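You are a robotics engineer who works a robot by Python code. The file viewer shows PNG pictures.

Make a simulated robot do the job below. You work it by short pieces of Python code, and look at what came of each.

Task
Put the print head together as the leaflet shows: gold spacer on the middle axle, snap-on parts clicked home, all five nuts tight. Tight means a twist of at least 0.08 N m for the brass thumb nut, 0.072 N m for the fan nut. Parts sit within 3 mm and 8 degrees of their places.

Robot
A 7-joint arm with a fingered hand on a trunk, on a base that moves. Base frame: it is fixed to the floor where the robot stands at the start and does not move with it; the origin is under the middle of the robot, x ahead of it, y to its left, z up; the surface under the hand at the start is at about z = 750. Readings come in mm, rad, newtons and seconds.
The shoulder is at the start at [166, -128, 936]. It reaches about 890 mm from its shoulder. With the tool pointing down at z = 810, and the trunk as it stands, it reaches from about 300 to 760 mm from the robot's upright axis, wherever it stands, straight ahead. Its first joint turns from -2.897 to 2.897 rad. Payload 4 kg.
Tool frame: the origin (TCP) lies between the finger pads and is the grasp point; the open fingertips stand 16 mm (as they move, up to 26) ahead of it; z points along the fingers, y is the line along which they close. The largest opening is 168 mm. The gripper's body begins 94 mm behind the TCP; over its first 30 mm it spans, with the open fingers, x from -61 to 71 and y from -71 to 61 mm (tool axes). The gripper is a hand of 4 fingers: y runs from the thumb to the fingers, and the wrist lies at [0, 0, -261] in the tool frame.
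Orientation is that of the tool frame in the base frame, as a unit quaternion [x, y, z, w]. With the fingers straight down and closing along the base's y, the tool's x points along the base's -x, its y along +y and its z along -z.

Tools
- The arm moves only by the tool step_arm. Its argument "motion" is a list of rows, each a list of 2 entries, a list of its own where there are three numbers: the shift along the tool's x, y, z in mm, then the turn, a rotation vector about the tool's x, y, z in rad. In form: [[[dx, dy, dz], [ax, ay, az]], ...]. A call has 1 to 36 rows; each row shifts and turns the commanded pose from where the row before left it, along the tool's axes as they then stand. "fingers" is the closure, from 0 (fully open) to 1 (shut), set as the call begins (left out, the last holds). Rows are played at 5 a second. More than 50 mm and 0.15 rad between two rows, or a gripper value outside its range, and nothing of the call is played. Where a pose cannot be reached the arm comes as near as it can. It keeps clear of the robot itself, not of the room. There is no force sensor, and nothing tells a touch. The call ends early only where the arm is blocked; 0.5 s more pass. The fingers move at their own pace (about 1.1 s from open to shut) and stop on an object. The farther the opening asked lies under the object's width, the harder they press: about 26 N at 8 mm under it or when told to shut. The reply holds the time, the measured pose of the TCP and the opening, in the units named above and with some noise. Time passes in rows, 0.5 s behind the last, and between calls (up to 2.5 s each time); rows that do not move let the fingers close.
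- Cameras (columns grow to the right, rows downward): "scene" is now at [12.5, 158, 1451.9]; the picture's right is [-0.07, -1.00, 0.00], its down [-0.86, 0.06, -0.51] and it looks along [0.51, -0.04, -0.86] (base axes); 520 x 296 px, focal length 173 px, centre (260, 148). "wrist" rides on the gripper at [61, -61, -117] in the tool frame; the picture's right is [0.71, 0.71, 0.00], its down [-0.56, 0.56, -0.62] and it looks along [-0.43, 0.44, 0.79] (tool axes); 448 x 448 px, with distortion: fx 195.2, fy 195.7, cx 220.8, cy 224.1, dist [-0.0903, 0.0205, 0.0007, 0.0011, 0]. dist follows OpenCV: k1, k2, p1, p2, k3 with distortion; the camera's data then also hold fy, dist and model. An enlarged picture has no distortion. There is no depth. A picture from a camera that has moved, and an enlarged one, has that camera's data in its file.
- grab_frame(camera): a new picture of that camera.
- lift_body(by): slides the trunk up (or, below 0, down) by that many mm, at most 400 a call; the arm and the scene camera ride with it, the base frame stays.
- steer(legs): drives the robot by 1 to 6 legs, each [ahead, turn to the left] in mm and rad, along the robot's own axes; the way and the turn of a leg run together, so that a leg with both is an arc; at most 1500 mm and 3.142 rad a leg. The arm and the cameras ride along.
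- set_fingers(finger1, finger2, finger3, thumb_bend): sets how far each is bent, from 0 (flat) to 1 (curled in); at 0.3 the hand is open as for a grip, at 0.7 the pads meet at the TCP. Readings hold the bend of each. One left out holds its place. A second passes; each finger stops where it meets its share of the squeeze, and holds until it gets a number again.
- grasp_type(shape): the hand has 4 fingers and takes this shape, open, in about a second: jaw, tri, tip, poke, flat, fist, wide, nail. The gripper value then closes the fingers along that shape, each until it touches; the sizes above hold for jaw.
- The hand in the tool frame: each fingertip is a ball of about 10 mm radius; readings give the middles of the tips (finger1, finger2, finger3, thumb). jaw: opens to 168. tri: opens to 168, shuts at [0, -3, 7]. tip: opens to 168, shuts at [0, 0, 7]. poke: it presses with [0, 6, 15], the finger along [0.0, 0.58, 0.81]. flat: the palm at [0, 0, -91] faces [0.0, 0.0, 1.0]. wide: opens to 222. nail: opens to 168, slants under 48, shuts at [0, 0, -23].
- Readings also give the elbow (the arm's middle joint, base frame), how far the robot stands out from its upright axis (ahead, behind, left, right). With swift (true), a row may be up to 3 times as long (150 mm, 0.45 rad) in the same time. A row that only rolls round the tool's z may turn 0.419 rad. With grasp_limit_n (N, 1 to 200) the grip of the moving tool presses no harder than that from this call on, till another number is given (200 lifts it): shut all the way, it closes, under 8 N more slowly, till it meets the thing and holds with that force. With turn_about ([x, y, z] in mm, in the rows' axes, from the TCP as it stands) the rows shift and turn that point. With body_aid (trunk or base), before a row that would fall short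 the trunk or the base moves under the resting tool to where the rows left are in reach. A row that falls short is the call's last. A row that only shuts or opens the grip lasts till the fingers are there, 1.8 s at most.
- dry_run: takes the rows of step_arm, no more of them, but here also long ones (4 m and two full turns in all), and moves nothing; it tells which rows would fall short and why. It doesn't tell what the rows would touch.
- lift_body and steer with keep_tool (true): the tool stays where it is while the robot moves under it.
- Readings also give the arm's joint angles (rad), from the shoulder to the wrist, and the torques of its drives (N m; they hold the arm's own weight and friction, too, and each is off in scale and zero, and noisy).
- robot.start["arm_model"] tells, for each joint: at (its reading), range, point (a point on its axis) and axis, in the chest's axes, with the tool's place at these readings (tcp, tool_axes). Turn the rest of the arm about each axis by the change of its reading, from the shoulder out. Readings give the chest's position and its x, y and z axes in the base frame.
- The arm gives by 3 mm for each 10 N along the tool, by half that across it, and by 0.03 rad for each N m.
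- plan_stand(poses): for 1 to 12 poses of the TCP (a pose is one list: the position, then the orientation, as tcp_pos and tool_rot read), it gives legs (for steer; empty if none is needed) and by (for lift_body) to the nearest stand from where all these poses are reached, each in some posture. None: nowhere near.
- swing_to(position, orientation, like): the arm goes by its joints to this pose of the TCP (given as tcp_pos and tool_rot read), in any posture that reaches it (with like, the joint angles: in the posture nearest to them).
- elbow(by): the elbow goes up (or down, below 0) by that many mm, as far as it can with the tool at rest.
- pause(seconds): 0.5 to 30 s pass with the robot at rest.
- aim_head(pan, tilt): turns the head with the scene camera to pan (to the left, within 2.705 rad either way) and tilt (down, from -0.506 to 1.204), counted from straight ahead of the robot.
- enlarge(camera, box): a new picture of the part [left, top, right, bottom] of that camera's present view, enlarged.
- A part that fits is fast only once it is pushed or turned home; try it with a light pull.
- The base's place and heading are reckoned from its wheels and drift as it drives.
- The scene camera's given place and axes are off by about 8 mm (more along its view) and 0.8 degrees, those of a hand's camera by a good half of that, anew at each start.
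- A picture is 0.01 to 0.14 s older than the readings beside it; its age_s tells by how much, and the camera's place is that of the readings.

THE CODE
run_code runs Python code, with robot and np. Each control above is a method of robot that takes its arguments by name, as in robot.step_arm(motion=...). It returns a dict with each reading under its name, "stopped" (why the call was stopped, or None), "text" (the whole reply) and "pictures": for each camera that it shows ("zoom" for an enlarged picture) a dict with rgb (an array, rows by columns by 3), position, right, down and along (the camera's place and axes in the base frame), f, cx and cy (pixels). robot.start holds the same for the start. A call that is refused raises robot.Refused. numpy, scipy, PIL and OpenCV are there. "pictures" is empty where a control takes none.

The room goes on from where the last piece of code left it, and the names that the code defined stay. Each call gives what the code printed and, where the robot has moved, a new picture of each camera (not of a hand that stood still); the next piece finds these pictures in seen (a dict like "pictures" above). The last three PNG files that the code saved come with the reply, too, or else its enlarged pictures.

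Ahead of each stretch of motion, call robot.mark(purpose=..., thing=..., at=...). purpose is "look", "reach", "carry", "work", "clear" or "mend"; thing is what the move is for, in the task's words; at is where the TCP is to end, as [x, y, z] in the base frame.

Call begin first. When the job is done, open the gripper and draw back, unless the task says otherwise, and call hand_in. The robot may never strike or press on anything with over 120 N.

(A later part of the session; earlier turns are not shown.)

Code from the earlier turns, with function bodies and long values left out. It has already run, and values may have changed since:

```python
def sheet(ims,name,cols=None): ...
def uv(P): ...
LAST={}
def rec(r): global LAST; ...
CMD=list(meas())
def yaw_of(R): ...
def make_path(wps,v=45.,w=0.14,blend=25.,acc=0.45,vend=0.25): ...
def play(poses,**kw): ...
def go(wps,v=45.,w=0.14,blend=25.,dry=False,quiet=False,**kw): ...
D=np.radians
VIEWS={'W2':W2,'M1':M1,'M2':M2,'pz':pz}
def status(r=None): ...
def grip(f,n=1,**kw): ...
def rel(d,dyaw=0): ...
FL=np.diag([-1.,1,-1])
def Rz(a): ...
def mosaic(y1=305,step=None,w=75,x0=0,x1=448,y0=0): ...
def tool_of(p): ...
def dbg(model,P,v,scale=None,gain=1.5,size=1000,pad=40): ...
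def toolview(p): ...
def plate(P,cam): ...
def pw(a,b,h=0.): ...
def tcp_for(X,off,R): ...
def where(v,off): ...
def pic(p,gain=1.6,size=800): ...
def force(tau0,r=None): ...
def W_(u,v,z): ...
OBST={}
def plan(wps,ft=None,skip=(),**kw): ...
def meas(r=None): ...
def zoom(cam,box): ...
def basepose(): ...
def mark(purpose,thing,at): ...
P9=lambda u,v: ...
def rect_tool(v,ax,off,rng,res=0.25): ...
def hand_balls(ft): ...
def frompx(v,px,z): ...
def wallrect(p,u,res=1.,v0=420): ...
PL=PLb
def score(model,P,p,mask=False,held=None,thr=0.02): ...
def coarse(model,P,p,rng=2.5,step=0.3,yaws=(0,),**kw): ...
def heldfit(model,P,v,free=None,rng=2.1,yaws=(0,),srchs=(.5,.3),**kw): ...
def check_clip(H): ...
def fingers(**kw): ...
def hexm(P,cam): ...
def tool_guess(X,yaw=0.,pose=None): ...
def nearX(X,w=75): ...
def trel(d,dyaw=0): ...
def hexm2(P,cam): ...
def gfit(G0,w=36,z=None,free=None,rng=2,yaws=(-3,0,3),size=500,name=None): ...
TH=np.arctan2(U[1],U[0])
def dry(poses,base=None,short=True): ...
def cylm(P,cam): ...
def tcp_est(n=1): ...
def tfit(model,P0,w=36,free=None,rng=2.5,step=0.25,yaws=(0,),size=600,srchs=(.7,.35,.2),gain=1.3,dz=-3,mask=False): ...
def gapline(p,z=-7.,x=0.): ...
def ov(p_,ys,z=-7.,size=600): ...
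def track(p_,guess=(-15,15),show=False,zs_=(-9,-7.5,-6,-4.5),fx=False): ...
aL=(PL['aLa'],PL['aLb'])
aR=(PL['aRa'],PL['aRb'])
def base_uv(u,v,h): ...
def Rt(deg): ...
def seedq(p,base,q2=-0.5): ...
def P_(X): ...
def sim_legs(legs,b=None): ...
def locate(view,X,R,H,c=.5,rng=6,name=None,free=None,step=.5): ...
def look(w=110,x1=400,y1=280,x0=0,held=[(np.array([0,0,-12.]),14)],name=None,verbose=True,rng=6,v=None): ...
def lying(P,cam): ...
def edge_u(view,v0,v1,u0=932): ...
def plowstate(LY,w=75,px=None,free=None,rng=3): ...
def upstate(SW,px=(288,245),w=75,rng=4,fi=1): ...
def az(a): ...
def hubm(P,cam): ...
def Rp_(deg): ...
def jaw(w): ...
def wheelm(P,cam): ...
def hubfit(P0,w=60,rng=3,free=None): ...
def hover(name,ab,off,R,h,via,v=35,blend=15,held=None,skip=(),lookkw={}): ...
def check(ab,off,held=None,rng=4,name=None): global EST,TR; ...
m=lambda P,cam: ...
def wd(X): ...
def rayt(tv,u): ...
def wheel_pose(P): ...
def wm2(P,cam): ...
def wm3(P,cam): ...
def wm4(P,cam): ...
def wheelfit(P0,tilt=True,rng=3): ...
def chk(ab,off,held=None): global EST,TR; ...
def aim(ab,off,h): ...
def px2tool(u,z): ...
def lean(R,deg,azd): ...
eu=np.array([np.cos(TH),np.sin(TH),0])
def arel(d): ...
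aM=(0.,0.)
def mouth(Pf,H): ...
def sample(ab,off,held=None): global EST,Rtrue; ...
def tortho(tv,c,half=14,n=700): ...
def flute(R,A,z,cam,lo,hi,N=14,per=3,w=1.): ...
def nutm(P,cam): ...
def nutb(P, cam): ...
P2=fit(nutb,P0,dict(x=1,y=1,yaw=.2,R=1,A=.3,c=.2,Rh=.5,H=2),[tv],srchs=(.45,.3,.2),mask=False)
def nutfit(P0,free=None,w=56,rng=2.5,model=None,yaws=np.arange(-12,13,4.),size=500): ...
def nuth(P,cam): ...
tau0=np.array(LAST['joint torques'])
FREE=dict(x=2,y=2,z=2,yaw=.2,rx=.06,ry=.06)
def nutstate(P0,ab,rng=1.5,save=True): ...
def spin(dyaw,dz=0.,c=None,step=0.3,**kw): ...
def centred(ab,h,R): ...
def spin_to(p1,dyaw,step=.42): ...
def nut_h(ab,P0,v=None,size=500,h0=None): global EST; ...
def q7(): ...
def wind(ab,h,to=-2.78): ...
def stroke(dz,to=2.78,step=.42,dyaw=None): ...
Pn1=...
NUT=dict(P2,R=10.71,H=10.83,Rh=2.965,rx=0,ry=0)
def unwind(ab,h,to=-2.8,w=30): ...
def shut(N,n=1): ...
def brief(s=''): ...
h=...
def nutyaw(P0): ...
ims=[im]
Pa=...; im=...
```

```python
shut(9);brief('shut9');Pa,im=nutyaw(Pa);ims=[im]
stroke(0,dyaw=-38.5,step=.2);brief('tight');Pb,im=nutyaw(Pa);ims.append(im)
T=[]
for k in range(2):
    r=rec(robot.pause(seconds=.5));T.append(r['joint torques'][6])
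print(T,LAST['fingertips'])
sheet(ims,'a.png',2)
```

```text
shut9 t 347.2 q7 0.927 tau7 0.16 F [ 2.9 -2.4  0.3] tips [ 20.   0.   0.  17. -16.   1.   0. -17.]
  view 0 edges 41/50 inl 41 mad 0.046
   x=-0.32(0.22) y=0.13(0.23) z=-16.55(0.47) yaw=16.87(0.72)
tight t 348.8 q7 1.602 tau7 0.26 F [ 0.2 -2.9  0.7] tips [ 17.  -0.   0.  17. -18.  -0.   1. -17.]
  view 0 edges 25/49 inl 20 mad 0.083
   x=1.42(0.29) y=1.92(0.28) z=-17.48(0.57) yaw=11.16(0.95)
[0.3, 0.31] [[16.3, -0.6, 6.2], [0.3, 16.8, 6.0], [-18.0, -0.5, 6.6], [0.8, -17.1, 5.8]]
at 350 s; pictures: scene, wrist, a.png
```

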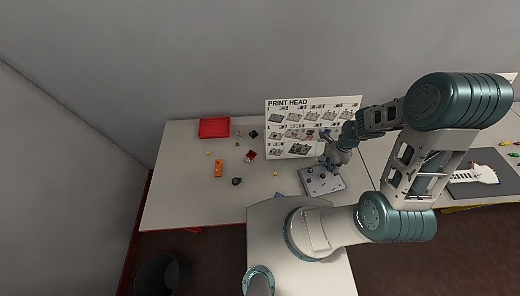

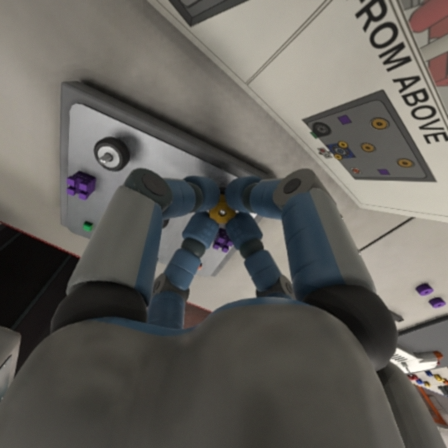

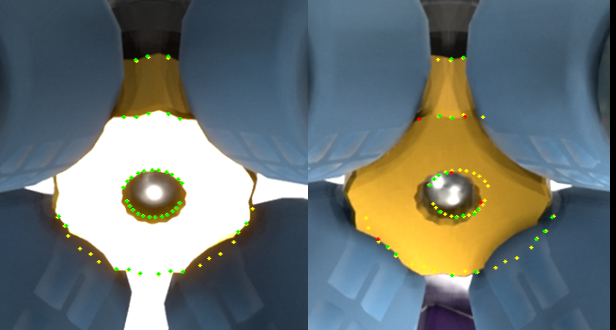

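```python
mark('clear','brass thumb nut',CMD[0]+[0,0,30]);grip(1-36/168,1)
print(OBST['brass1'],uv(np.array([771,224,0])))
Xb=np.array([771+1.,224-2.,789.])
y0=np.degrees(yaw_of(CMD[1])-TH)-360;print(y0)
wps=[rel([0,0,32]),(W_(575,80,860),Rt(-120)),(W_(660,290,855),Rt(-55)),(Xb+[0,0,30],Rt(-45)),(Xb,Rt(-45))]
w_,q_=plan(wps,ft=jaw(36),skip=('aR',),blend=20)
assert min(x[0] for k,x in w_.items() if k not in('ik','brass1'))>5
mark('reach','brass thumb nut',Xb);go(wps,v=45,blend=20)
v=nearX([0,0,-28],74);pic(v,1.3,500).save('a.png')
```

```text
t 351.1 tcp [ 543.7 -184.1  809.1] err [-0.4 -1.4 -2.1] roterr mrad [-1.  4.  1.] yaw 164.8 w 37.3
   q [1.499, -1.407, 0.431, 2.363, 0.003, 0.351, 1.606] tau [0.21, -0.52, -10.18, -2.36, -0.1, -0.09, -0.02] cz 1104.4 tips [0.6, 26.8, 6.2] [0.5, -27.6, 6.1]
(771, 224, 11, 762) [732.574 328.633   0.   ]
-187.26292021682957
clear {'ik': (-0.0, 59), 'arm-leaf': (104.1, 59), 'hand-leaf': (30.5, 38), 'wall': (160.6, 59), 'table': (19.5, 59)} q [ 0.51 -1.32  0.9   1.51 -0.    0.73  0.02]
t 356.0 tcp [771.8 220.4 785.6] err [-0.2 -1.6 -3.4] roterr mrad [ 1.  2. -2.] yaw -53.1 w 37.2
   q [0.499, -1.304, 0.888, 1.527, -0.002, 0.724, 0.023] tau [0.43, -1.23, -16.76, -4.11, 0.0, -0.12, 0.01] cz 1100.0 tips [0.6, 26.8, 6.2] [0.0, -26.9, 6.5]
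at 356 s; pictures: scene, wrist, a.png
```

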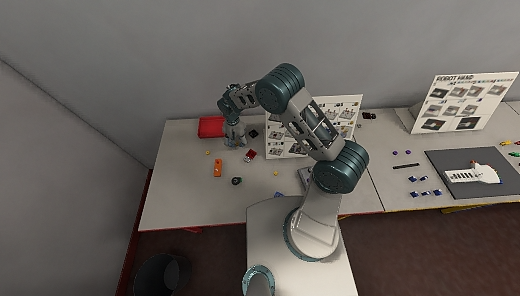

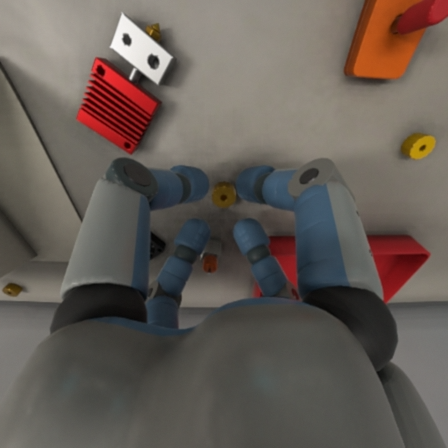

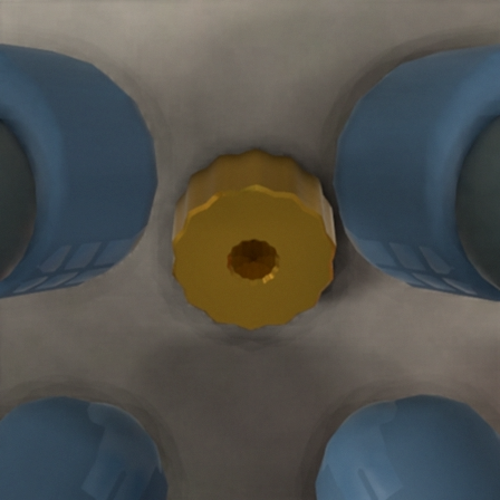

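```python
VIEWS['b1']=mosaic(w=75,x0=0,x1=448,y1=200)
Pn,im=nutfit(dict(NUT,x=0,y=0.5,z=-37.5,yaw=0),rng=3.,w=56)
print(tcp_est())
dz=Pn['z']+19.2
t=trel([Pn['x'],Pn['y']-.3,dz]);print(t[0]);t[0][2]=max(t[0][2],768.0)
plan([t],ft=jaw(36),skip=('brass1',))
mark('reach','brass thumb nut',t[0]);go([t],v=7)
Pn0,im=nutfit(dict(Pn,x=0,y=0.3,z=-19.3),yaws=(0,));im.save('a.png');print(tcp_est(),LAST['fingertips'])
```

```text
view 0 edges 66/69 inl 61 mad 0.028
   x=-0.07(0.14) y=0.50(0.14) z=-37.14(0.33) yaw=-8.29(0.41)
[772.113 221.206 786.039]
[772.12  222.18  771.063]
clear {'ik': (-0.0, 3), 'arm-leaf': (99.5, 3), 'hand-leaf': (88.8, 0), 'wall': (160.5, 3), 'table': (1.6, 3)} q [ 0.49 -1.3   0.93  1.52 -0.    0.7   0.02]
t 357.3 tcp [773.3 219.3 768.4] err [ 1.2 -2.9 -2.7] roterr mrad [ 3.  1. -2.] yaw -53.1 w 37.2
   q [0.489, -1.292, 0.932, 1.518, -0.002, 0.689, 0.021] tau [-0.26, -0.63, -16.51, -4.11, 0.0, -0.15, -0.01] cz 1100.0 tips [0.6, 26.8, 6.2] [0.0, -26.9, 6.5]
  view 0 edges 66/68 inl 65 mad 0.031
   x=-1.43(0.13) y=-0.34(0.13) z=-19.74(0.29) yaw=-8.29(0.42)
[773.234 220.661 768.67 ] [[26.6, 0.0, 5.7], [0.6, 26.8, 6.2], [-27.8, -0.3, 6.3], [0.0, -26.9, 6.5]]
at 357 s; pictures: scene, wrist, a.png
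```

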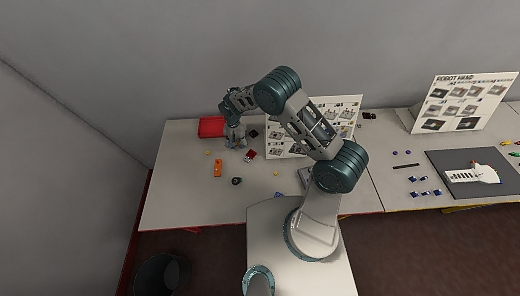

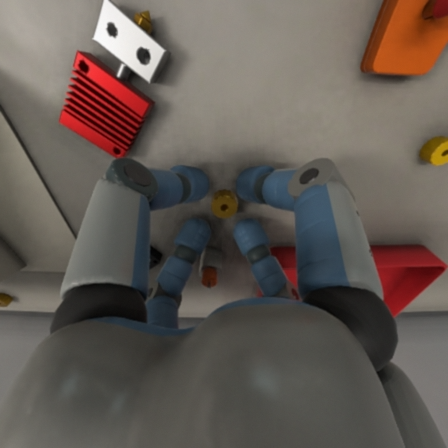

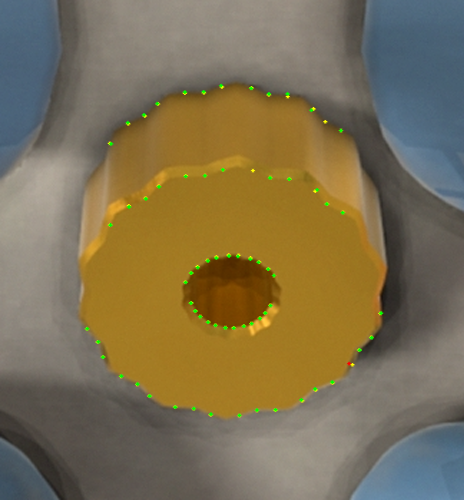

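```python
VIEWS['b1b']=mosaic(w=75,x0=0,x1=448,y1=200)
grip(1.0,4,grasp_limit_n=3);print(LAST['fingertips'])
t=rel(np.array([0,0,10]));mark('carry','brass thumb nut',t[0]);go([t],v=4);print(LAST['fingertips'])
Pn,im=nutfit(dict(Pn0,x=0,y=1),model=nuth,rng=3,size=500,free=FREE);im.save('a.png')
```

```text
t 358.8 tcp [773.2 219.4 768.3] err [ 1.1 -2.8 -2.8] roterr mrad [ 3.  1. -2.] yaw -53.1 w 17.3
   q [0.489, -1.292, 0.932, 1.518, -0.002, 0.689, 0.021] tau [0.1, -0.34, -16.68, -4.12, -0.01, -0.05, -0.04] cz 1100.0 tips [-0.1, 19.3, 7.2] [0.2, -17.4, 7.1]
[[17.8, 0.4, 6.5], [-0.1, 19.3, 7.2], [-18.5, -0.1, 6.1], [0.2, -17.4, 7.1]]
t 359.9 tcp [773.3 221.8 777.6] err [ 1.2 -0.4 -3.5] roterr mrad [ 3.  1. -2.] yaw -53.1 w 17.6
   q [0.49, -1.293, 0.908, 1.525, -0.002, 0.707, 0.021] tau [0.32, -0.56, -16.63, -4.1, -0.13, 0.04, -0.02] cz 1100.0 tips [0.1, 18.3, 7.2] [0.2, -17.4, 7.1]
[[18.9, 0.1, 6.8], [0.1, 18.3, 7.2], [-18.5, -0.1, 6.1], [0.2, -17.4, 7.1]]
  view 0 edges 45/50 inl 45 mad 0.032
   x=0.45(0.23) y=-0.14(0.24) z=-19.27(0.41) yaw=-11.10(0.63) rx=-1.03(0.62) ry=-0.56(0.64)
at 360 s; pictures: scene, wrist, a.png
```

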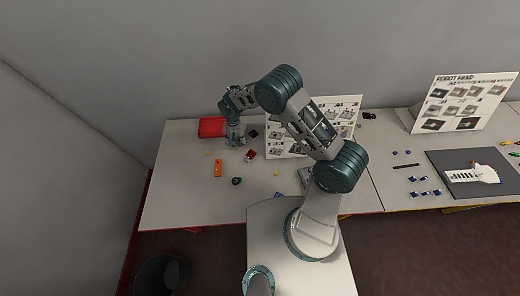

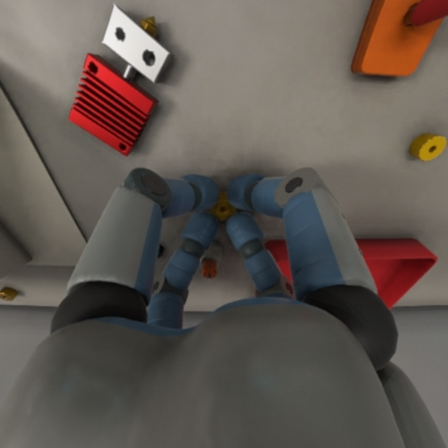

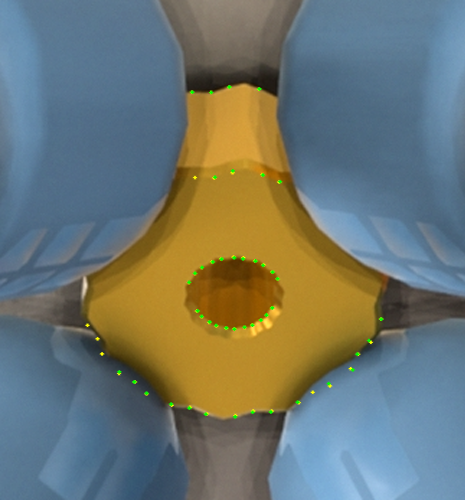

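```python
OBST.pop('brass1',None)
off=np.array([Pn['x'],Pn['y'],Pn['z']]);R=Rt(75)
EST=np.array([-1.0,1.0,0.0])
pg=tcp_for(pw(*aL,34),off,R)-EST
wps=[(CMD[0]+[-6,0,45],Rt(-42)),(W_(650,280,850),Rt(-20)),(W_(570,110,850),Rt(40)),(pg+[0,0,16],R),(pg,R)]
w_,q_=plan(wps,ft=LAST['fingertips'],blend=20,w=.2)
assert min(x[0] for k,x in w_.items() if k not in('ik','aL'))>5
mark('carry','brass thumb nut',pg);go(wps,v=32,blend=20,w=.149)
Pn1,im=nutfit(Pn,model=nuth,rng=0,size=500,free=FREE);im.save('a.png')
v,d=check(aL,off);dbg(plate,PL,v,size=700).save('b.png')
```

```text
clear {'ik': (-0.0, 47), 'arm-leaf': (103.8, 0), 'hand-leaf': (42.4, 20), 'wall': (162.8, 0), 'table': (16.6, 0), 'aL': (8.5, 47)} q [ 1.3  -1.56  0.25  2.55 -0.    0.34 -2.62]
t 364.0 tcp [539.6 -93.2 825.8] err [ 1.1 -0.6 -1.4] roterr mrad [-7.  3. -1.] yaw 67.0 w 17.4
   q [1.536, -1.78, 0.361, 2.388, 0.007, 0.396, -2.637] tau [-0.2, -0.97, -10.26, -2.55, 0.06, -0.15, 0.02] cz 1104.8 tips [0.1, 18.3, 7.2] [0.2, -17.4, 7.1]
  view 0 edges 45/49 inl 43 mad 0.026
   x=0.31(0.25) y=-0.16(0.25) z=-19.37(0.44) yaw=-10.96(0.61) rx=-0.32(0.53) ry=0.66(0.64)
  view 0 edges 91/194 inl 86 mad 0.032 d [-0.1 -3.2 -1.2] [1.65 0.97 0.96] sd [0.34 0.41 0.23]
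  tool in plate [40.11 43.16 51.85] tilt mrad [-0.4 -5.7] yaw 63.71 true-read [-1.3  0.5 -0. ] true-CMD [-0.2 -0.1 -1.4]
part rel target [ 0.7  -1.27 32.57]
at 364 s; pictures: scene, wrist, a.png, b.png
```

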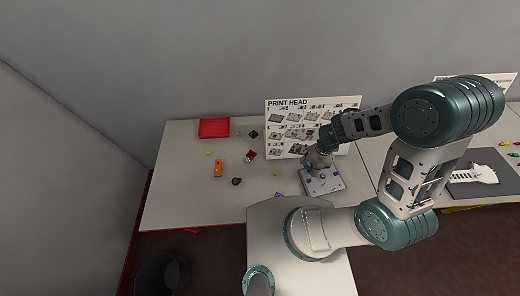

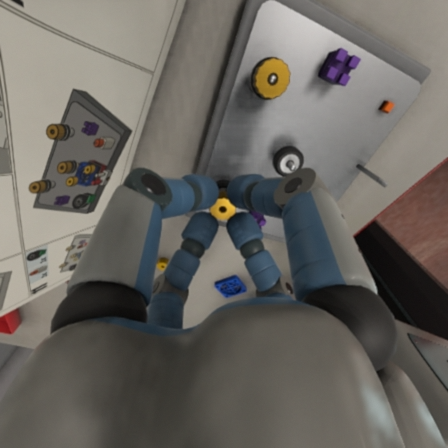

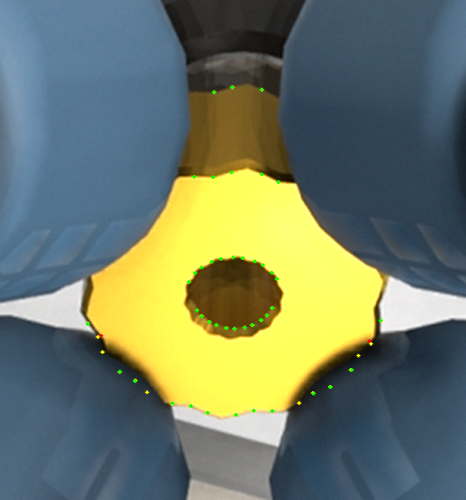

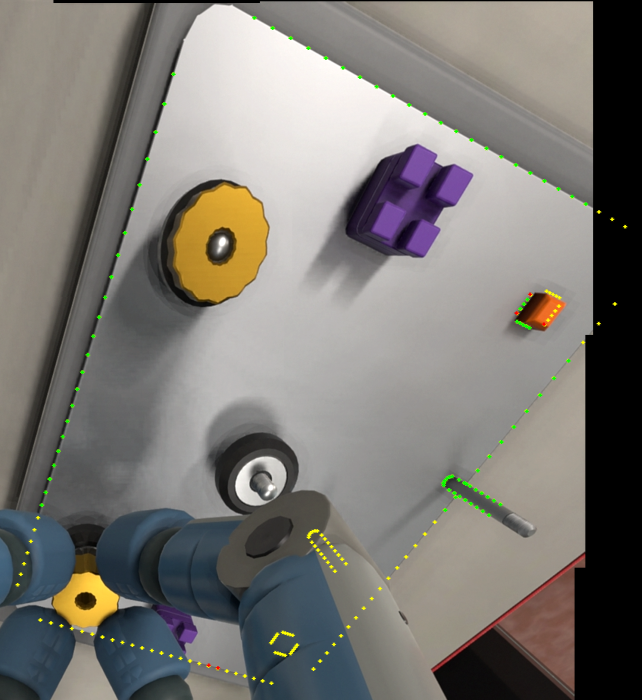

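```python
s_=tool_of(v)[0]-CMD[0];ES=[(s_+np.array([-1.0,1.0,0]))/2,s_];EST=np.mean(ES,0);Rtrue=tool_of(v)[1]
off=np.array([.35,-.15,-19.3])
go([aim(aL,off,32.4)],v=1.5);tau0=np.array(LAST['joint torques'])
v,d=sample(aL,off)
pic(v,1,100).save('a.png')
```

```text
t 365.2 tcp [538.7 -93.5 825. ] err [ 0.8 -1.9 -1.7] roterr mrad [-7.  3. -3.] yaw 66.8 w 17.4
   q [1.538, -1.782, 0.36, 2.391, 0.007, 0.394, -2.635] tau [0.0, -0.42, -9.66, -2.75, -0.04, -0.1, -0.04] cz 1104.8 tips [0.1, 18.3, 7.2] [0.2, -17.4, 7.1]
rel [-0.19 -3.45 32.28] true-CMD [-0.4 -3.3 -1.2]
mean [-0.41 -0.98 -1.11] 3
at 365 s; pictures: scene, wrist, a.png
```

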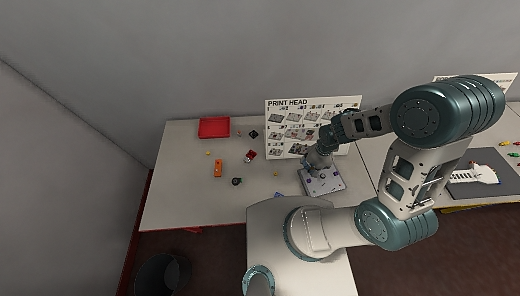

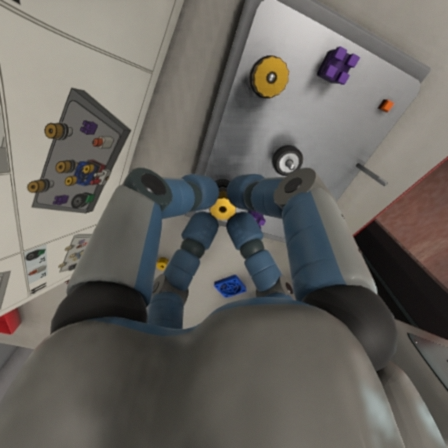

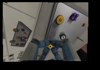

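```python
ES.pop();TR=np.array([-1.3,1.0,0.])
dbg(plate,PL,v,size=800).save('b.png')
v=look(rng=1,held=[(off+[0,0,5],13)],x1=448);print(where(v,off)-[*aL,0])
dbg(plate,PL,v,size=800).save('a.png')
```

```text
view 0 edges 97/194 inl 92 mad 0.036 d [ 0.2 -2.9 -1.3] [1.46 1.34 0.88] sd [0.33 0.4  0.22]
  tool in plate [39.16 43.53 51.83] tilt mrad [ 0.1 -5.6] yaw 63.65 true-read [-1.4  1.1  0.7] true-CMD [-0.7 -0.8 -0.9]
[-0.277 -0.984 32.529]
at 365 s; pictures: b.png, a.png
```

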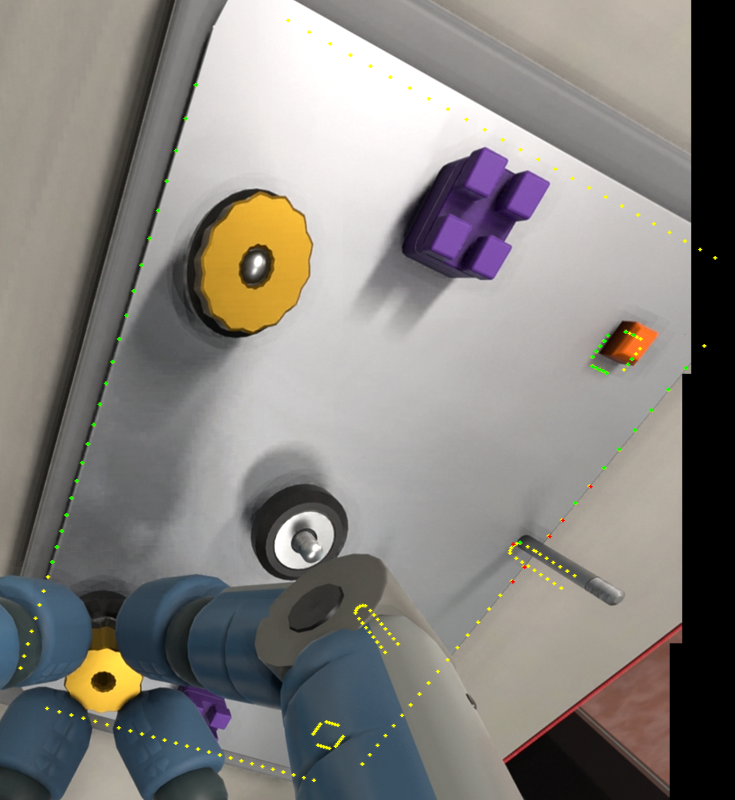

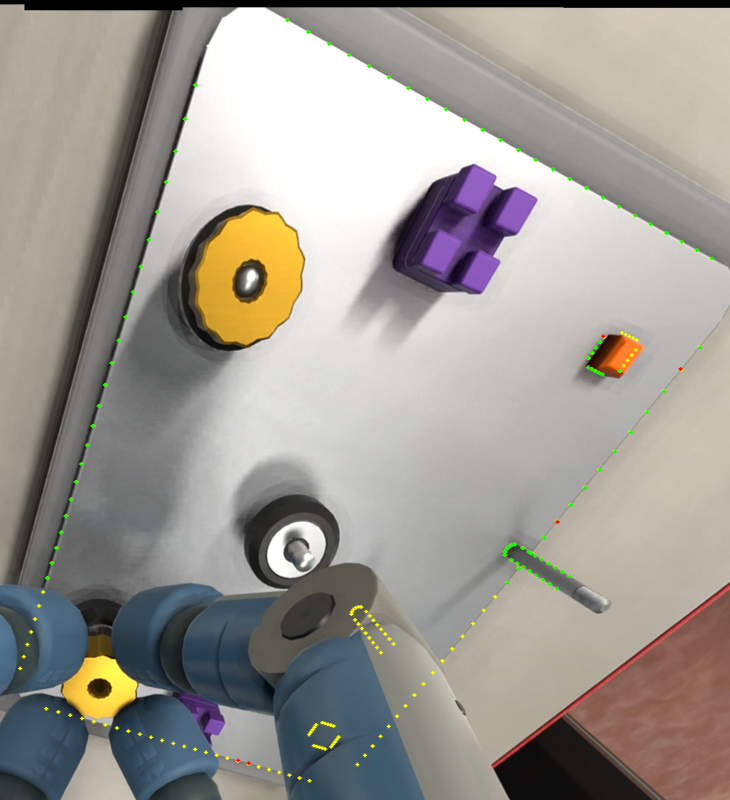

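```python
EST=np.array([-0.5,-0.3,-1.1]);Rtrue=tool_of(v)[1];ES=[EST.copy(),EST.copy()]
def chk(ab,off,held=None,**kw):
    global EST,TR
    v=look(rng=1.5,held=held or [(np.array(off)+[0,0,5],13)],verbose=False,**dict(dict(x1=448),**kw));t=tool_of(v)[0];EST=t-CMD[0];TR=.5*TR+.5*(t-v['read'][0])
    d=where(v,off)-[*ab,0];print('rel',d.round(2),'true-CMD',EST.round(1),'true-read',(t-v['read'][0]).round(1));return v,d
status(play([aim(aL,off,h) for h in [32,31.4,30.8,30.3,29.8,29.2,28.6,28]]))
Pn1,im=nutfit(Pn,model=nuth,rng=1.5,yaws=(0,),size=500,free=FREE);im.save('a.png')
v,d=sample(aL,off);print(force(tau0))
```

```text
t 367.3 tcp [540.1 -92.  820.5] err [ 2.1 -0.9 -1.8] roterr mrad [-7.  3. -3.] yaw 66.8 w 17.4
   q [1.531, -1.782, 0.379, 2.391, 0.007, 0.375, -2.628] tau [0.21, -0.43, -9.87, -2.4, 0.01, -0.04, -0.02] cz 1104.8 tips [0.1, 18.3, 7.2] [0.2, -17.4, 7.1]
  view 0 edges 45/49 inl 43 mad 0.028
   x=0.43(0.26) y=-0.35(0.25) z=-19.42(0.45) yaw=-11.41(0.61) rx=-1.08(0.56) ry=-0.05(0.67)
rel [ 0.35  0.47 26.99] true-CMD [-0.2  0.2 -2.1] true-read [-2.3  1.1 -0.3]
mean [-0.39 -0.13 -1.44] 3
[-0.351 -0.201  0.457]
at 367 s; pictures: scene, wrist, a.png
```

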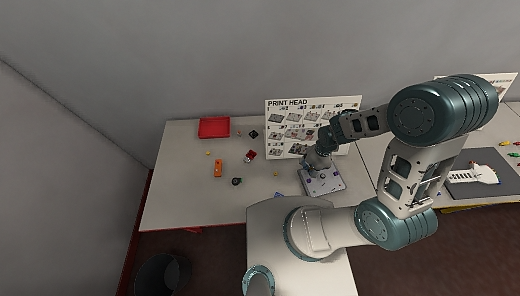

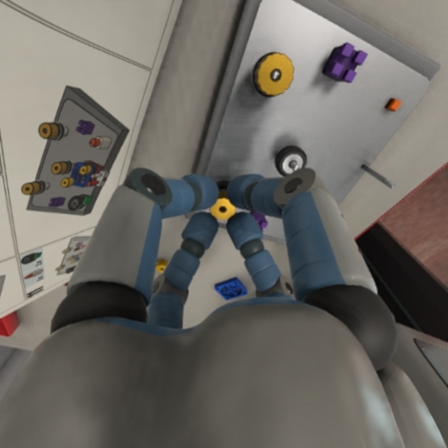

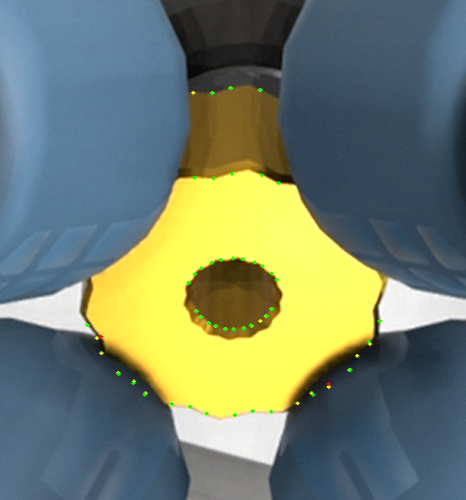

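```python
EM=np.array([1.0,0.3,0])   # wrist axis in the vision tool frame
status(play([aim(aL,off,h) for h in [26,24.6,23.4,22.6]]));print(force(tau0))
Pn1,im=nutfit(Pn,model=nuth,rng=1.5,yaws=(0,),size=400,free=FREE)
v,d=sample(aL,[Pn1['x'],Pn1['y'],Pn1['z']]);im.save('a.png')
```

```text
t 368.7 tcp [537.5 -92.  816.5] err [-0.4 -0.8 -0.7] roterr mrad [-7.  3. -3.] yaw 66.8 w 17.4
   q [1.529, -1.778, 0.393, 2.391, 0.007, 0.361, -2.63] tau [0.36, -0.23, -9.45, -1.96, 0.04, -0.11, -0.03] cz 1104.8 tips [-0.2, 18.0, 5.9] [0.2, -17.4, 7.1]
[-0.21  -0.341 -1.861]
  view 0 edges 42/50 inl 41 mad 0.027
   x=0.61(0.23) y=-0.29(0.24) z=-19.09(0.41) yaw=-11.73(0.65) rx=-0.70(0.57) ry=-0.36(0.71)
rel [ 0.33  0.18 23.59] true-CMD [-0.3 -0.1 -0.7] true-read [0.1 0.6 0.1]
mean [-0.36 -0.13 -1.24] 4
at 369 s; pictures: scene, wrist, a.png
```

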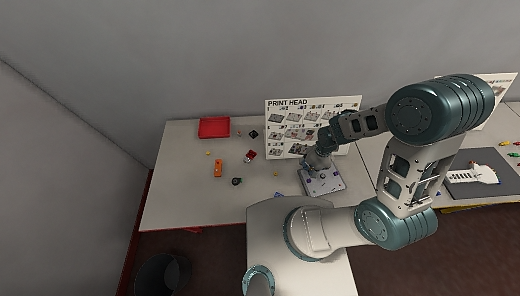

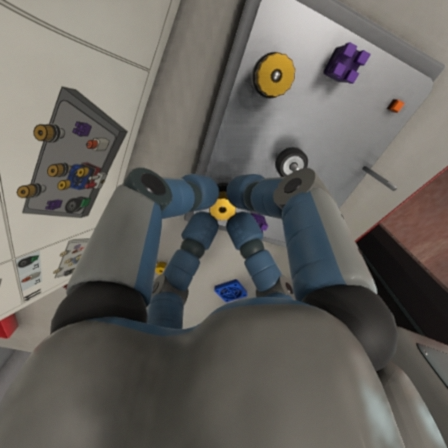

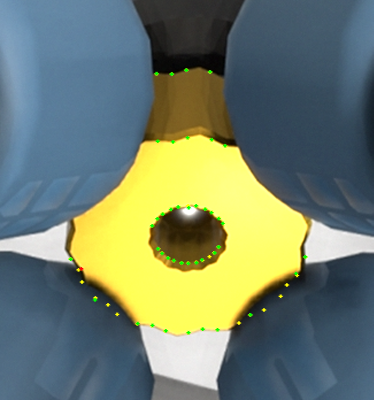

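```python
def axis_est(): return EST+CMD[1]@FL@EM
EST_ax=axis_est();print(EST_ax)
mark('work','brass thumb nut',CMD[0])
c=np.array([Pn1['x'],Pn1['y'],0])-EM
play(spin(np.degrees(q7()-2.8),-1.2,c=c,step=.42),swift=True);brief('stroke')
EST=EST_ax.copy();h=23.7-.76
for k in range(3):
    unwind(aL,h+17.8);brief('wound')
    shut(6);brief('shut');stroke(-.8,to=2.8);h-=.79;brief('stroke')
    if LAST['joint torques'][6]>.09: break
pic(nearX([0,0,-10],56),1.4,400).save('a.png')
```

```text
[-0.246  0.908 -1.24 ]
stroke t 372.2 q7 2.73 tau7 -0.06 F [-0.9 -0.3  3. ] tips [ 18.   0.  -0.  18. -18.   0.   0. -17.]
wound t 376.0 q7 -2.738 tau7 0.01 F [-0.2  0.2  0.5] tips [ 25.  -0.  -0.  25. -25.   1.   0. -24.]
shut t 377.1 q7 -2.735 tau7 -0.05 F [-1.3  0.7 -0.9] tips [ 18.   0.   0.  18. -18.   0.   0. -18.]
stroke t 380.6 q7 2.726 tau7 0.0 F [-1.1  0.2  1.6] tips [ 18.   0.   0.  18. -17.   0.  -0. -17.]
wound t 384.3 q7 -2.738 tau7 -0.01 F [-0.1  0.   0.8] tips [ 24.   0.   0.  24. -25.   0.  -0. -26.]
shut t 385.4 q7 -2.733 tau7 0.02 F [-1.2  0.   0.7] tips [ 17.   0.   0.  17. -18.  -0.  -0. -17.]
stroke t 388.8 q7 2.731 tau7 -0.04 F [-2.5  0.4  6.6] tips [ 17.   0.   0.  17. -17.   0.   0. -16.]
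wound t 392.6 q7 -2.728 tau7 -0.04 F [ 0.2  0.2 -1.5] tips [ 25.   0.   0.  24. -24.  -0.   0. -24.]
shut t 393.7 q7 -2.726 tau7 -0.05 F [ 0.1 -0.1  1. ] tips [ 18.   0.   0.  17. -17.  -0.  -0. -17.]
stroke t 397.3 q7 2.73 tau7 0.01 F [-0.5 -0.3 10.4] tips [ 18.   0.   0.  17. -17.   0.  -0. -17.]
at 397 s; pictures: scene, wrist, a.png
```

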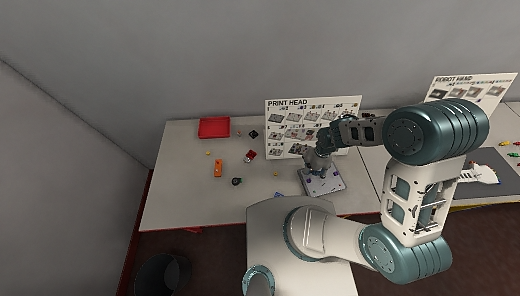

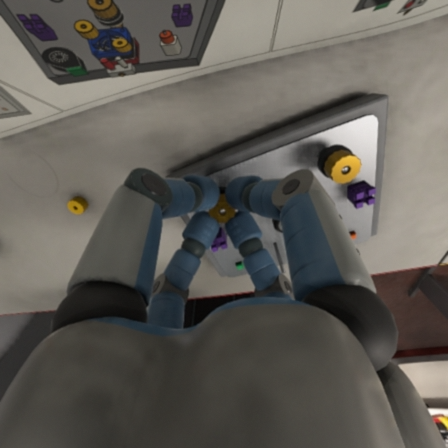

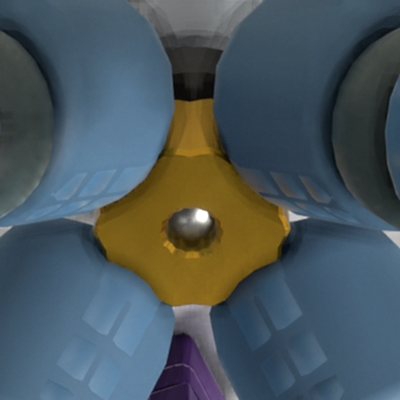

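```python
print(LAST['joint angles'],LAST['chest position'])
unwind(aL,h+17.8);brief('wound');shut(7);brief('shut');tau1=np.array(LAST['joint torques'])
for k in range(3):
    stroke(-.26,dyaw=-105);brief('part')
    if LAST['joint torques'][6]>.09: break
pic(nearX([0,0,-10],56),1.4,400).save('a.png')
```

```text
[1.899, -2.072, 0.538, 2.145, 0.003, 0.461, 2.73] [229.9, 53.0, 1105.1]
wound t 401.0 q7 -2.737 tau7 -0.01 F [-0.  -0.2  0.7] tips [ 25.  -0.  -0.  24. -25.   1.   1. -25.]
shut t 402.2 q7 -2.733 tau7 -0.03 F [ 0.1 -0.2  0.6] tips [ 17.   0.   0.  18. -18.   1.   1. -18.]
part t 403.8 q7 -0.911 tau7 -0.04 F [-0.6 -0.4  3.1] tips [ 16.  -0.  -0.  16. -18.   1.   1. -18.]
part t 405.3 q7 0.892 tau7 0.05 F [-1.2 -0.7  4.1] tips [ 17.   0.   0.  17. -17.  -0.   1. -18.]
part t 406.9 q7 2.677 tau7 0.25 F [-0.3 -0.6  7.5] tips [ 17.   0.   0.  16. -17.  -0.  -1. -18.]
at 407 s; pictures: scene, wrist, a.png
```

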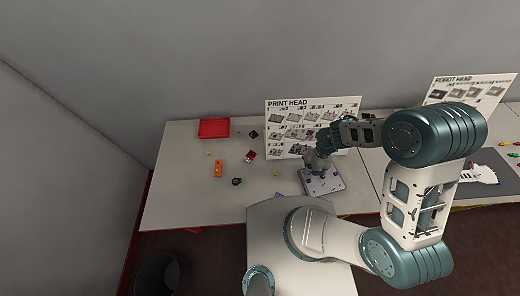

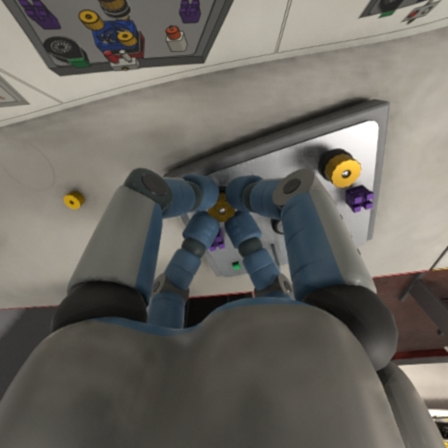

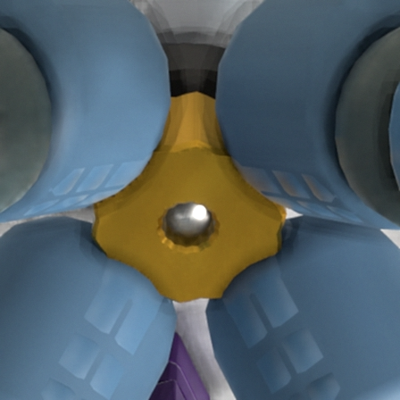

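```python
y0=np.degrees(yaw_of(CMD[1])-TH)-360;print(y0,uv(np.array([*OBST['brass3'][:2],0])))
Rl=lean(Rt(45),1.5,180)
wps=[rel([0,0,35],10),(W_(570,0,900),Rt(-150)),(W_(640,10,1010),Rt(-70)),(W_(700,13,1068),Rt(-20)),(W_(780,13,1072),Rt(25)),(W_(866,13,1064),Rt(45)),(W_(868,13,950),Rt(45)),(W_(870,13,850),Rt(45)),(W_(876,18,803),Rl)]
w_,q_=plan(wps,ft=jaw(36),skip=('aL',),blend=25,w=.25)
print(len(make_path(wps,v=45,w=.25,blend=25)))
plan(wps+[(W_(885,13,785),Rl),(W_(886,13,768.5),Rl)],ft=jaw(35),skip=('aL',),blend=10);
```

```text
-234.67149250528342 [885.066  17.001   0.   ]
clear {'ik': (-0.0, 120), 'arm-leaf': (36.6, 120), 'hand-leaf': (26.2, 105), 'wall': (19.5, 120), 'table': (33.0, 120)} q [ 1.02 -1.17  1.1   1.07  0.01  0.95 -2.21]
28
clear {'ik': (-0.0, 124), 'arm-leaf': (17.3, 124), 'hand-leaf': (26.3, 106), 'wall': (9.7, 124), 'table': (-1.5, 124), 'brass3': (0.4, 124)} q [ 0.98 -1.11  1.19  1.01  0.01  0.91 -2.23]
at 407 s; pictures: none, as the robot has not moved
```

```python
mark('clear','brass thumb nut',CMD[0]+[0,0,30]);grip(1-35/168,1)
mark('reach','brass thumb nut',wps[-1][0]);go(wps,v=42,w=.25,blend=25,swift=True)
print(LAST['elbow'])
zt=-(tcp_est()[2]-767.3)-19.2
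v=nearX([0,0,zt+8],90);pic(v,1.5,500).save('a.png')
plan([(W_(886,15,768.5),Rl)],ft=jaw(35));
```

```text
t 407.9 tcp [539.5 -93.1 810.2] err [ 1.5 -1.  -2.5] roterr mrad [-2.  1. -1.] yaw 117.3 w 34.3
   q [1.951, -2.11, 0.557, 2.115, 0.003, 0.469, 2.681] tau [0.19, -0.5, -12.16, -3.27, -0.06, -0.1, -0.01] cz 1106.5 tips [0.0, 27.1, 7.8] [-0.1, -28.2, 6.7]
t 414.1 tcp [ 871.7 -103.6  798.9] err [ 1.6 -0.1 -4.1] roterr mrad [-3.  1.  1.] yaw 37.1 w 33.6
   q [0.958, -1.1, 1.07, 1.138, 0.012, 0.908, -2.225] tau [0.78, -0.81, -18.75, -4.91, 0.13, -0.21, 0.0] cz 1106.2 tips [0.0, 27.1, 7.8] [-0.6, -27.2, 7.4]
[614.6, -103.6, 1200.7]
clear {'ik': (-0.0, 4), 'arm-leaf': (20.1, 4), 'hand-leaf': (39.1, 0), 'wall': (9.7, 4), 'table': (-1.5, 4), 'brass3': (1.8, 4)} q [ 0.92 -1.05  1.16  1.09  0.01  0.87 -2.24]
at 414 s; pictures: scene, wrist, a.png
```

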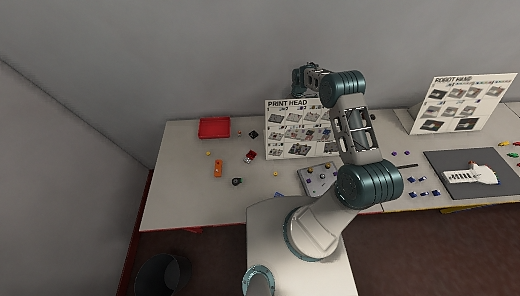

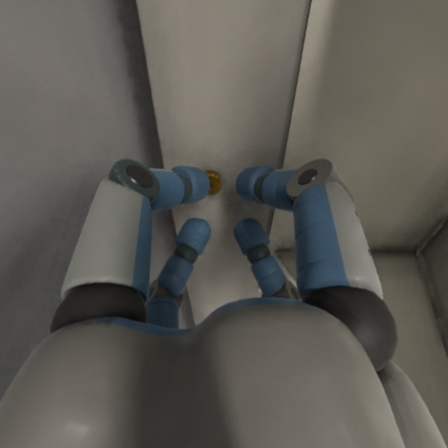

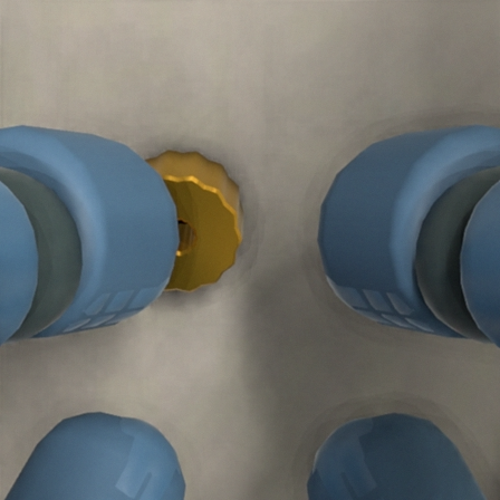

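```python
tv0=toolview(v);d=rayt(tv0,np.array([178,237])*448/500);X=tv0['position']+d*((zt+10.8-tv0['position'][2])/d[2]);print(X,zt)
def nutr(P,cam):
    E=nutb(P,cam);out=[]
    for p_,t_,w_ in E:
        q=(Rz(P['yaw'])@p_.T).T;out.append((p_,t_,w_*((q[:,1]-q[:,0])>1.5)))
    return out
Pn,im=nutfit(dict(NUT,x=X[0],y=X[1],z=zt,yaw=0),model=nutr,rng=1.5,w=56,free=dict(x=2,y=2,z=.5,yaw=.2));im.save('a.png')
p,R_=meas();Xw=tcp_est()+R_@FL@np.array([Pn['x'],Pn['y'],Pn['z']]);print(uv(Xw))
vm=mosaic(w=110,x0=100,x1=330,y1=200);print(edge_u(vm,-60,-20),edge_u(vm,-130,-90))
pic(vm,1.6,700).save('b.png')
```

```text
[  5.094 -11.368 -39.722] -50.52155474581396
  view 0 edges 30/30 inl 23 mad 0.074
   x=5.20(0.16) y=-11.67(0.15) z=-50.36(0.44) yaw=4.35(0.64)
[891.115  13.901 748.601]
932.6937827130241 933.1986255371254
at 414 s; pictures: a.png, b.png
```

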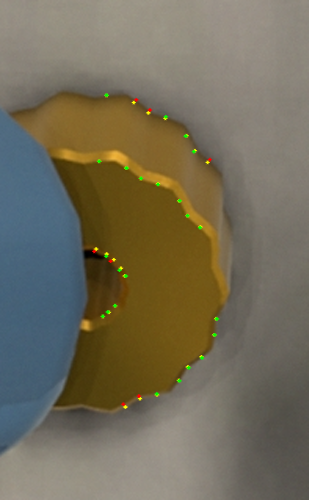

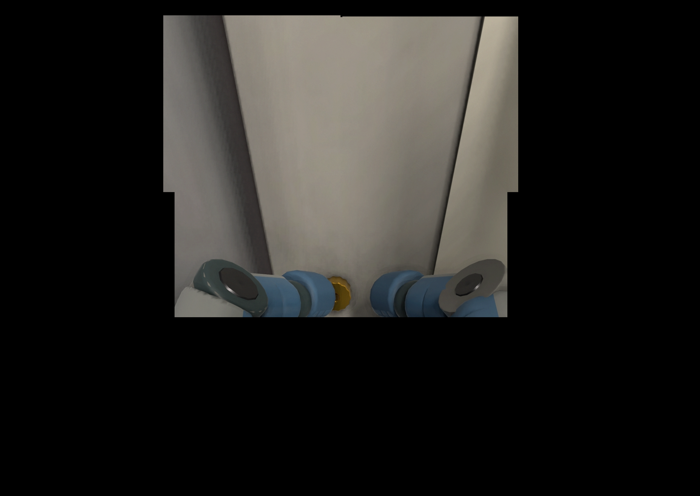

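```python
Xc=CMD[0]+CMD[1]@FL@np.array([Pn['x'],Pn['y'],Pn['z']])
pg=Xc-2.0*eu+[0,0,19.6];print(pg,uv(pg))
wps=[(pg+[0,0,22],CMD[1].copy()),(pg+[0,0,11],CMD[1].copy())]
mark('reach','brass thumb nut',pg);go(wps,v=10,blend=6)
Pn,im=nutfit(dict(Pn,x=1,y=-1,z=-30.5),rng=2.5);im.save('a.png');print(tcp_est(),LAST['fingertips'])
```

```text
[ 880.581 -109.587  772.57 ] [887.305  13.425 772.57 ]
t 415.6 tcp [ 880.5 -112.6  778.7] err [-0.1 -3.  -4.9] roterr mrad [-3.  1.  1.] yaw 37.1 w 33.6
   q [0.918, -1.038, 1.133, 1.089, 0.01, 0.895, -2.246] tau [0.52, -0.94, -18.7, -4.57, 0.01, -0.21, 0.03] cz 1106.2 tips [0.0, 27.1, 7.8] [-0.6, -27.2, 7.4]
  view 0 edges 65/70 inl 63 mad 0.043
   x=2.37(0.12) y=-0.68(0.12) z=-31.19(0.28) yaw=3.38(0.40)
[ 880.85  -111.48   778.846] [[26.4, 0.0, 6.5], [0.0, 27.1, 7.8], [-27.3, -0.1, 7.5], [-0.6, -27.2, 7.4]]
at 416 s; pictures: scene, wrist, a.png
```

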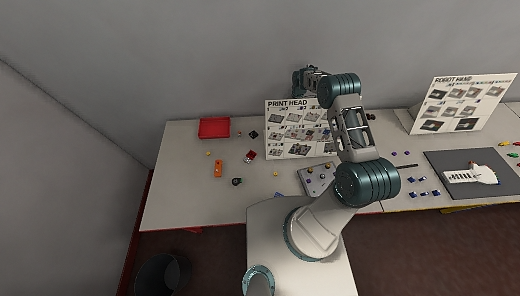

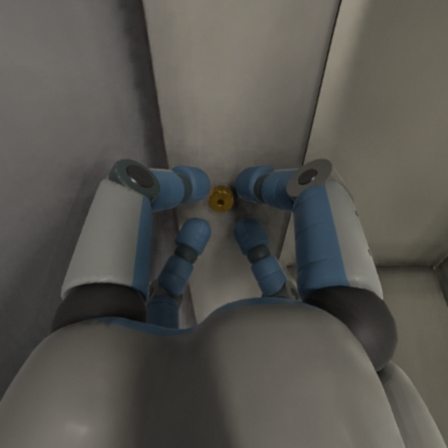

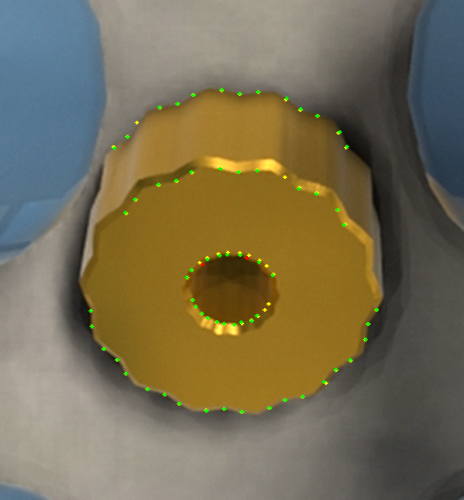

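```python
CMD[0]=tcp_est().copy()
t=arel([1.3,-0.1,-11.4]);go([t],v=5)
Pn0,im=nutfit(dict(Pn,x=1,y=-.5,z=-19.7),rng=2,yaws=(0,));im.save('a.png');print(tcp_est(),LAST['fingertips'])
```

```text
t 416.6 tcp [ 883.6 -109.6  769.8] err [1.4 1.2 2.3] roterr mrad [-1.  3.  3.] yaw 37.2 w 33.6
   q [0.902, -1.023, 1.162, 1.075, 0.01, 0.878, -2.246] tau [0.31, -0.28, -19.01, -5.07, 0.01, -0.16, -0.04] cz 1106.2 tips [0.0, 27.1, 7.8] [-0.6, -27.2, 7.4]
  view 0 edges 65/70 inl 62 mad 0.051
   x=-0.11(0.13) y=-0.86(0.12) z=-19.85(0.27) yaw=3.12(0.43)
[ 883.8   -109.05   768.861] [[26.4, 0.0, 6.5], [0.0, 27.1, 7.8], [-27.3, -0.1, 7.5], [-0.6, -27.2, 7.4]]
at 417 s; pictures: scene, wrist, a.png
```

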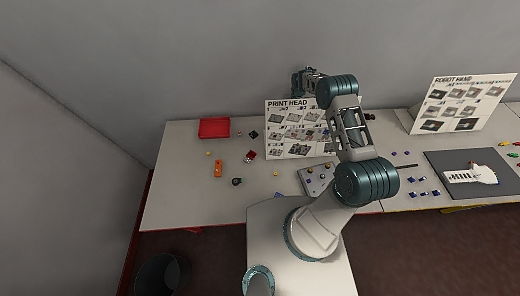

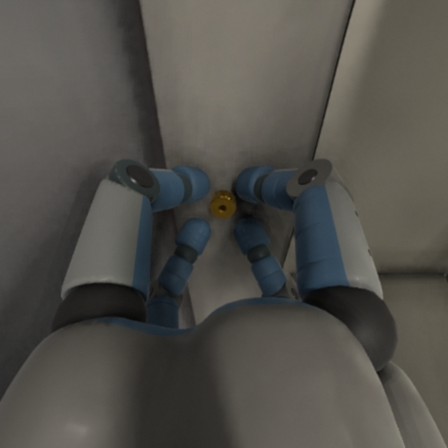

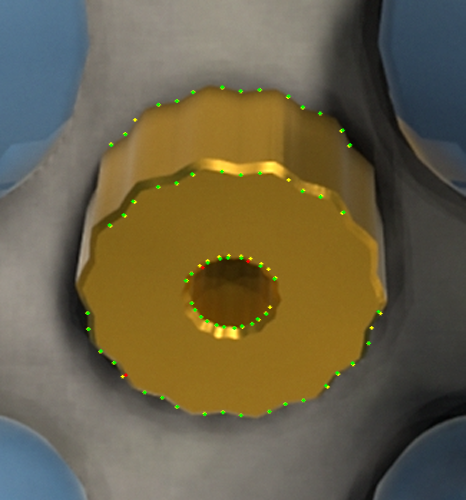

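```python
grip(1.0,4,grasp_limit_n=3);print(LAST['fingertips'])
t=rel(np.array([0,0,10])-3*eu);mark('carry','brass thumb nut',t[0]);go([t],v=4);print(LAST['fingertips'])
Pn,im=nutfit(dict(Pn0,x=0,y=0),model=nuth,rng=3,size=500,free=FREE);im.save('a.png')
```

```text
t 418.2 tcp [ 883.4 -109.7  770.1] err [1.2 1.1 2.6] roterr mrad [-1.  3.  3.] yaw 37.2 w 13.5
   q [0.902, -1.023, 1.161, 1.077, 0.01, 0.878, -2.246] tau [0.18, -0.51, -18.25, -4.86, 0.05, -0.11, -0.06] cz 1106.2 tips [0.0, 18.8, 7.7] [0.0, -16.1, 7.5]
[[17.6, -0.1, 6.4], [0.0, 18.8, 7.7], [-18.2, 0.4, 6.5], [0.0, -16.1, 7.5]]
t 419.5 tcp [ 879.9 -109.   777.7] err [0.6 1.4 0.2] roterr mrad [-5. -0.  1.] yaw 37.1 w 13.5
   q [0.916, -1.038, 1.133, 1.098, 0.01, 0.885, -2.243] tau [0.07, -0.35, -19.1, -5.38, -0.12, -0.05, -0.06] cz 1106.2 tips [0.0, 18.8, 7.7] [0.0, -16.1, 7.5]
[[17.6, -0.1, 6.4], [0.0, 18.8, 7.7], [-18.2, 0.4, 6.5], [0.0, -16.1, 7.5]]
  view 0 edges 39/49 inl 36 mad 0.052
   x=0.17(0.31) y=1.07(0.35) z=-20.10(0.57) yaw=-1.52(0.74) rx=2.20(0.89) ry=3.23(0.76)
at 420 s; pictures: scene, wrist, a.png
```

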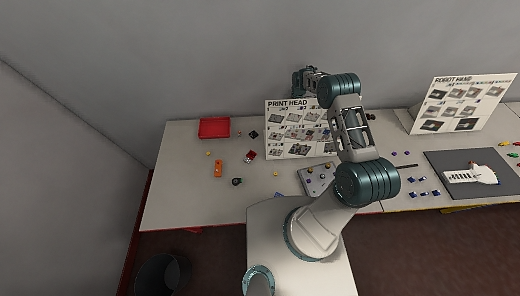

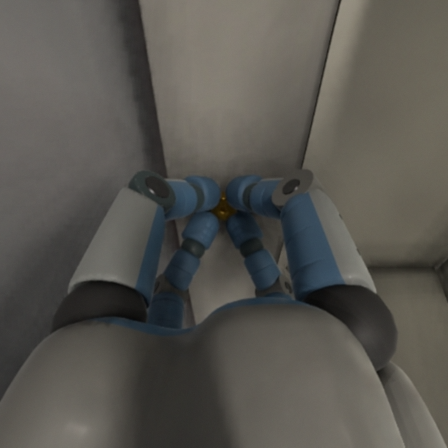

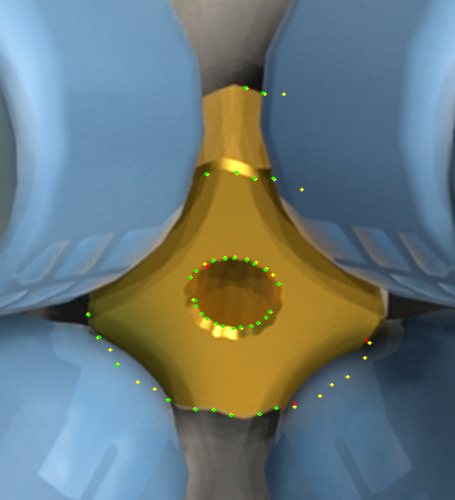

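```python
OBST.pop('brass3',None)
off=np.array([Pn['x']+.2,Pn['y']-.2,-19.8]);R0=CMD[1].copy();R=Rz(D(15))@R0
EST=np.array([-0.5,1.5,0.5])
pg=tcp_for(pw(*aM,35.5),off,R)-EST
wps=[(W_(872,13,840),R0),(W_(868,13,950),R0),(W_(866,13,1062),R0),(W_(780,10,1070),R0),(W_(700,0,1062),R),(W_(620,-30,980),R),(pg+[0,0,35],R),(pg,R)]
w_,q_=plan(wps,ft=LAST['fingertips'],blend=25)
assert min(x[0] for k,x in w_.items() if k not in('ik','aM'))>5
mark('carry','brass thumb nut',pg);go(wps,v=35,blend=25)
Pn1,im=nutfit(Pn,model=nuth,rng=0,size=500,free=FREE);im.save('a.png')
TR=np.array([-1.3,1.0,0.])
v=look(rng=3,held=[(off+[0,0,5],13)],x1=448);print(where(v,off));dbg(plate,PL,v,size=700).save('b.png')
```

```text
clear {'ik': (-0.0, 64), 'arm-leaf': (34.3, 0), 'hand-leaf': (27.0, 9), 'wall': (11.1, 0), 'table': (12.2, 0), 'aM': (8.8, 64)} q [ 1.67 -1.71  0.32  2.46  0.    0.36 -1.93]
t 424.8 tcp [ 500.9 -138.4  830.3] err [-0.2  2.   1.6] roterr mrad [-2.  0. -3.] yaw 51.8 w 0.2
   q [1.84, -1.861, 0.354, 2.375, -0.003, 0.387, -2.59] tau [0.61, -0.52, -9.92, -2.65, 0.03, -0.21, -0.02] cz 1105.0 tips [-0.8, 10.7, 9.1] [-0.1, -9.8, 8.6]
  view 0 edges 14/50 inl 14 mad 0.039
   x=0.13(0.78) y=1.20(0.82) z=-19.53(1.29) yaw=-4.99(1.98) rx=4.85(1.92) ry=3.18(2.04)
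  view 0 edges 65/194 inl 50 mad 0.057 d [-0.2  0.3  1.1] [0.64 0.29 1.11] sd [0.51 0.27 0.14]
  tool in plate [-0.36  0.94 56.14] tilt mrad [24. -1.] yaw 48.55 true-read [-0.7  1.3 -0.3] true-CMD [-0.9  3.3  1.3]
[-0.295  1.778 36.338]
at 425 s; pictures: scene, wrist, a.png, b.png
```

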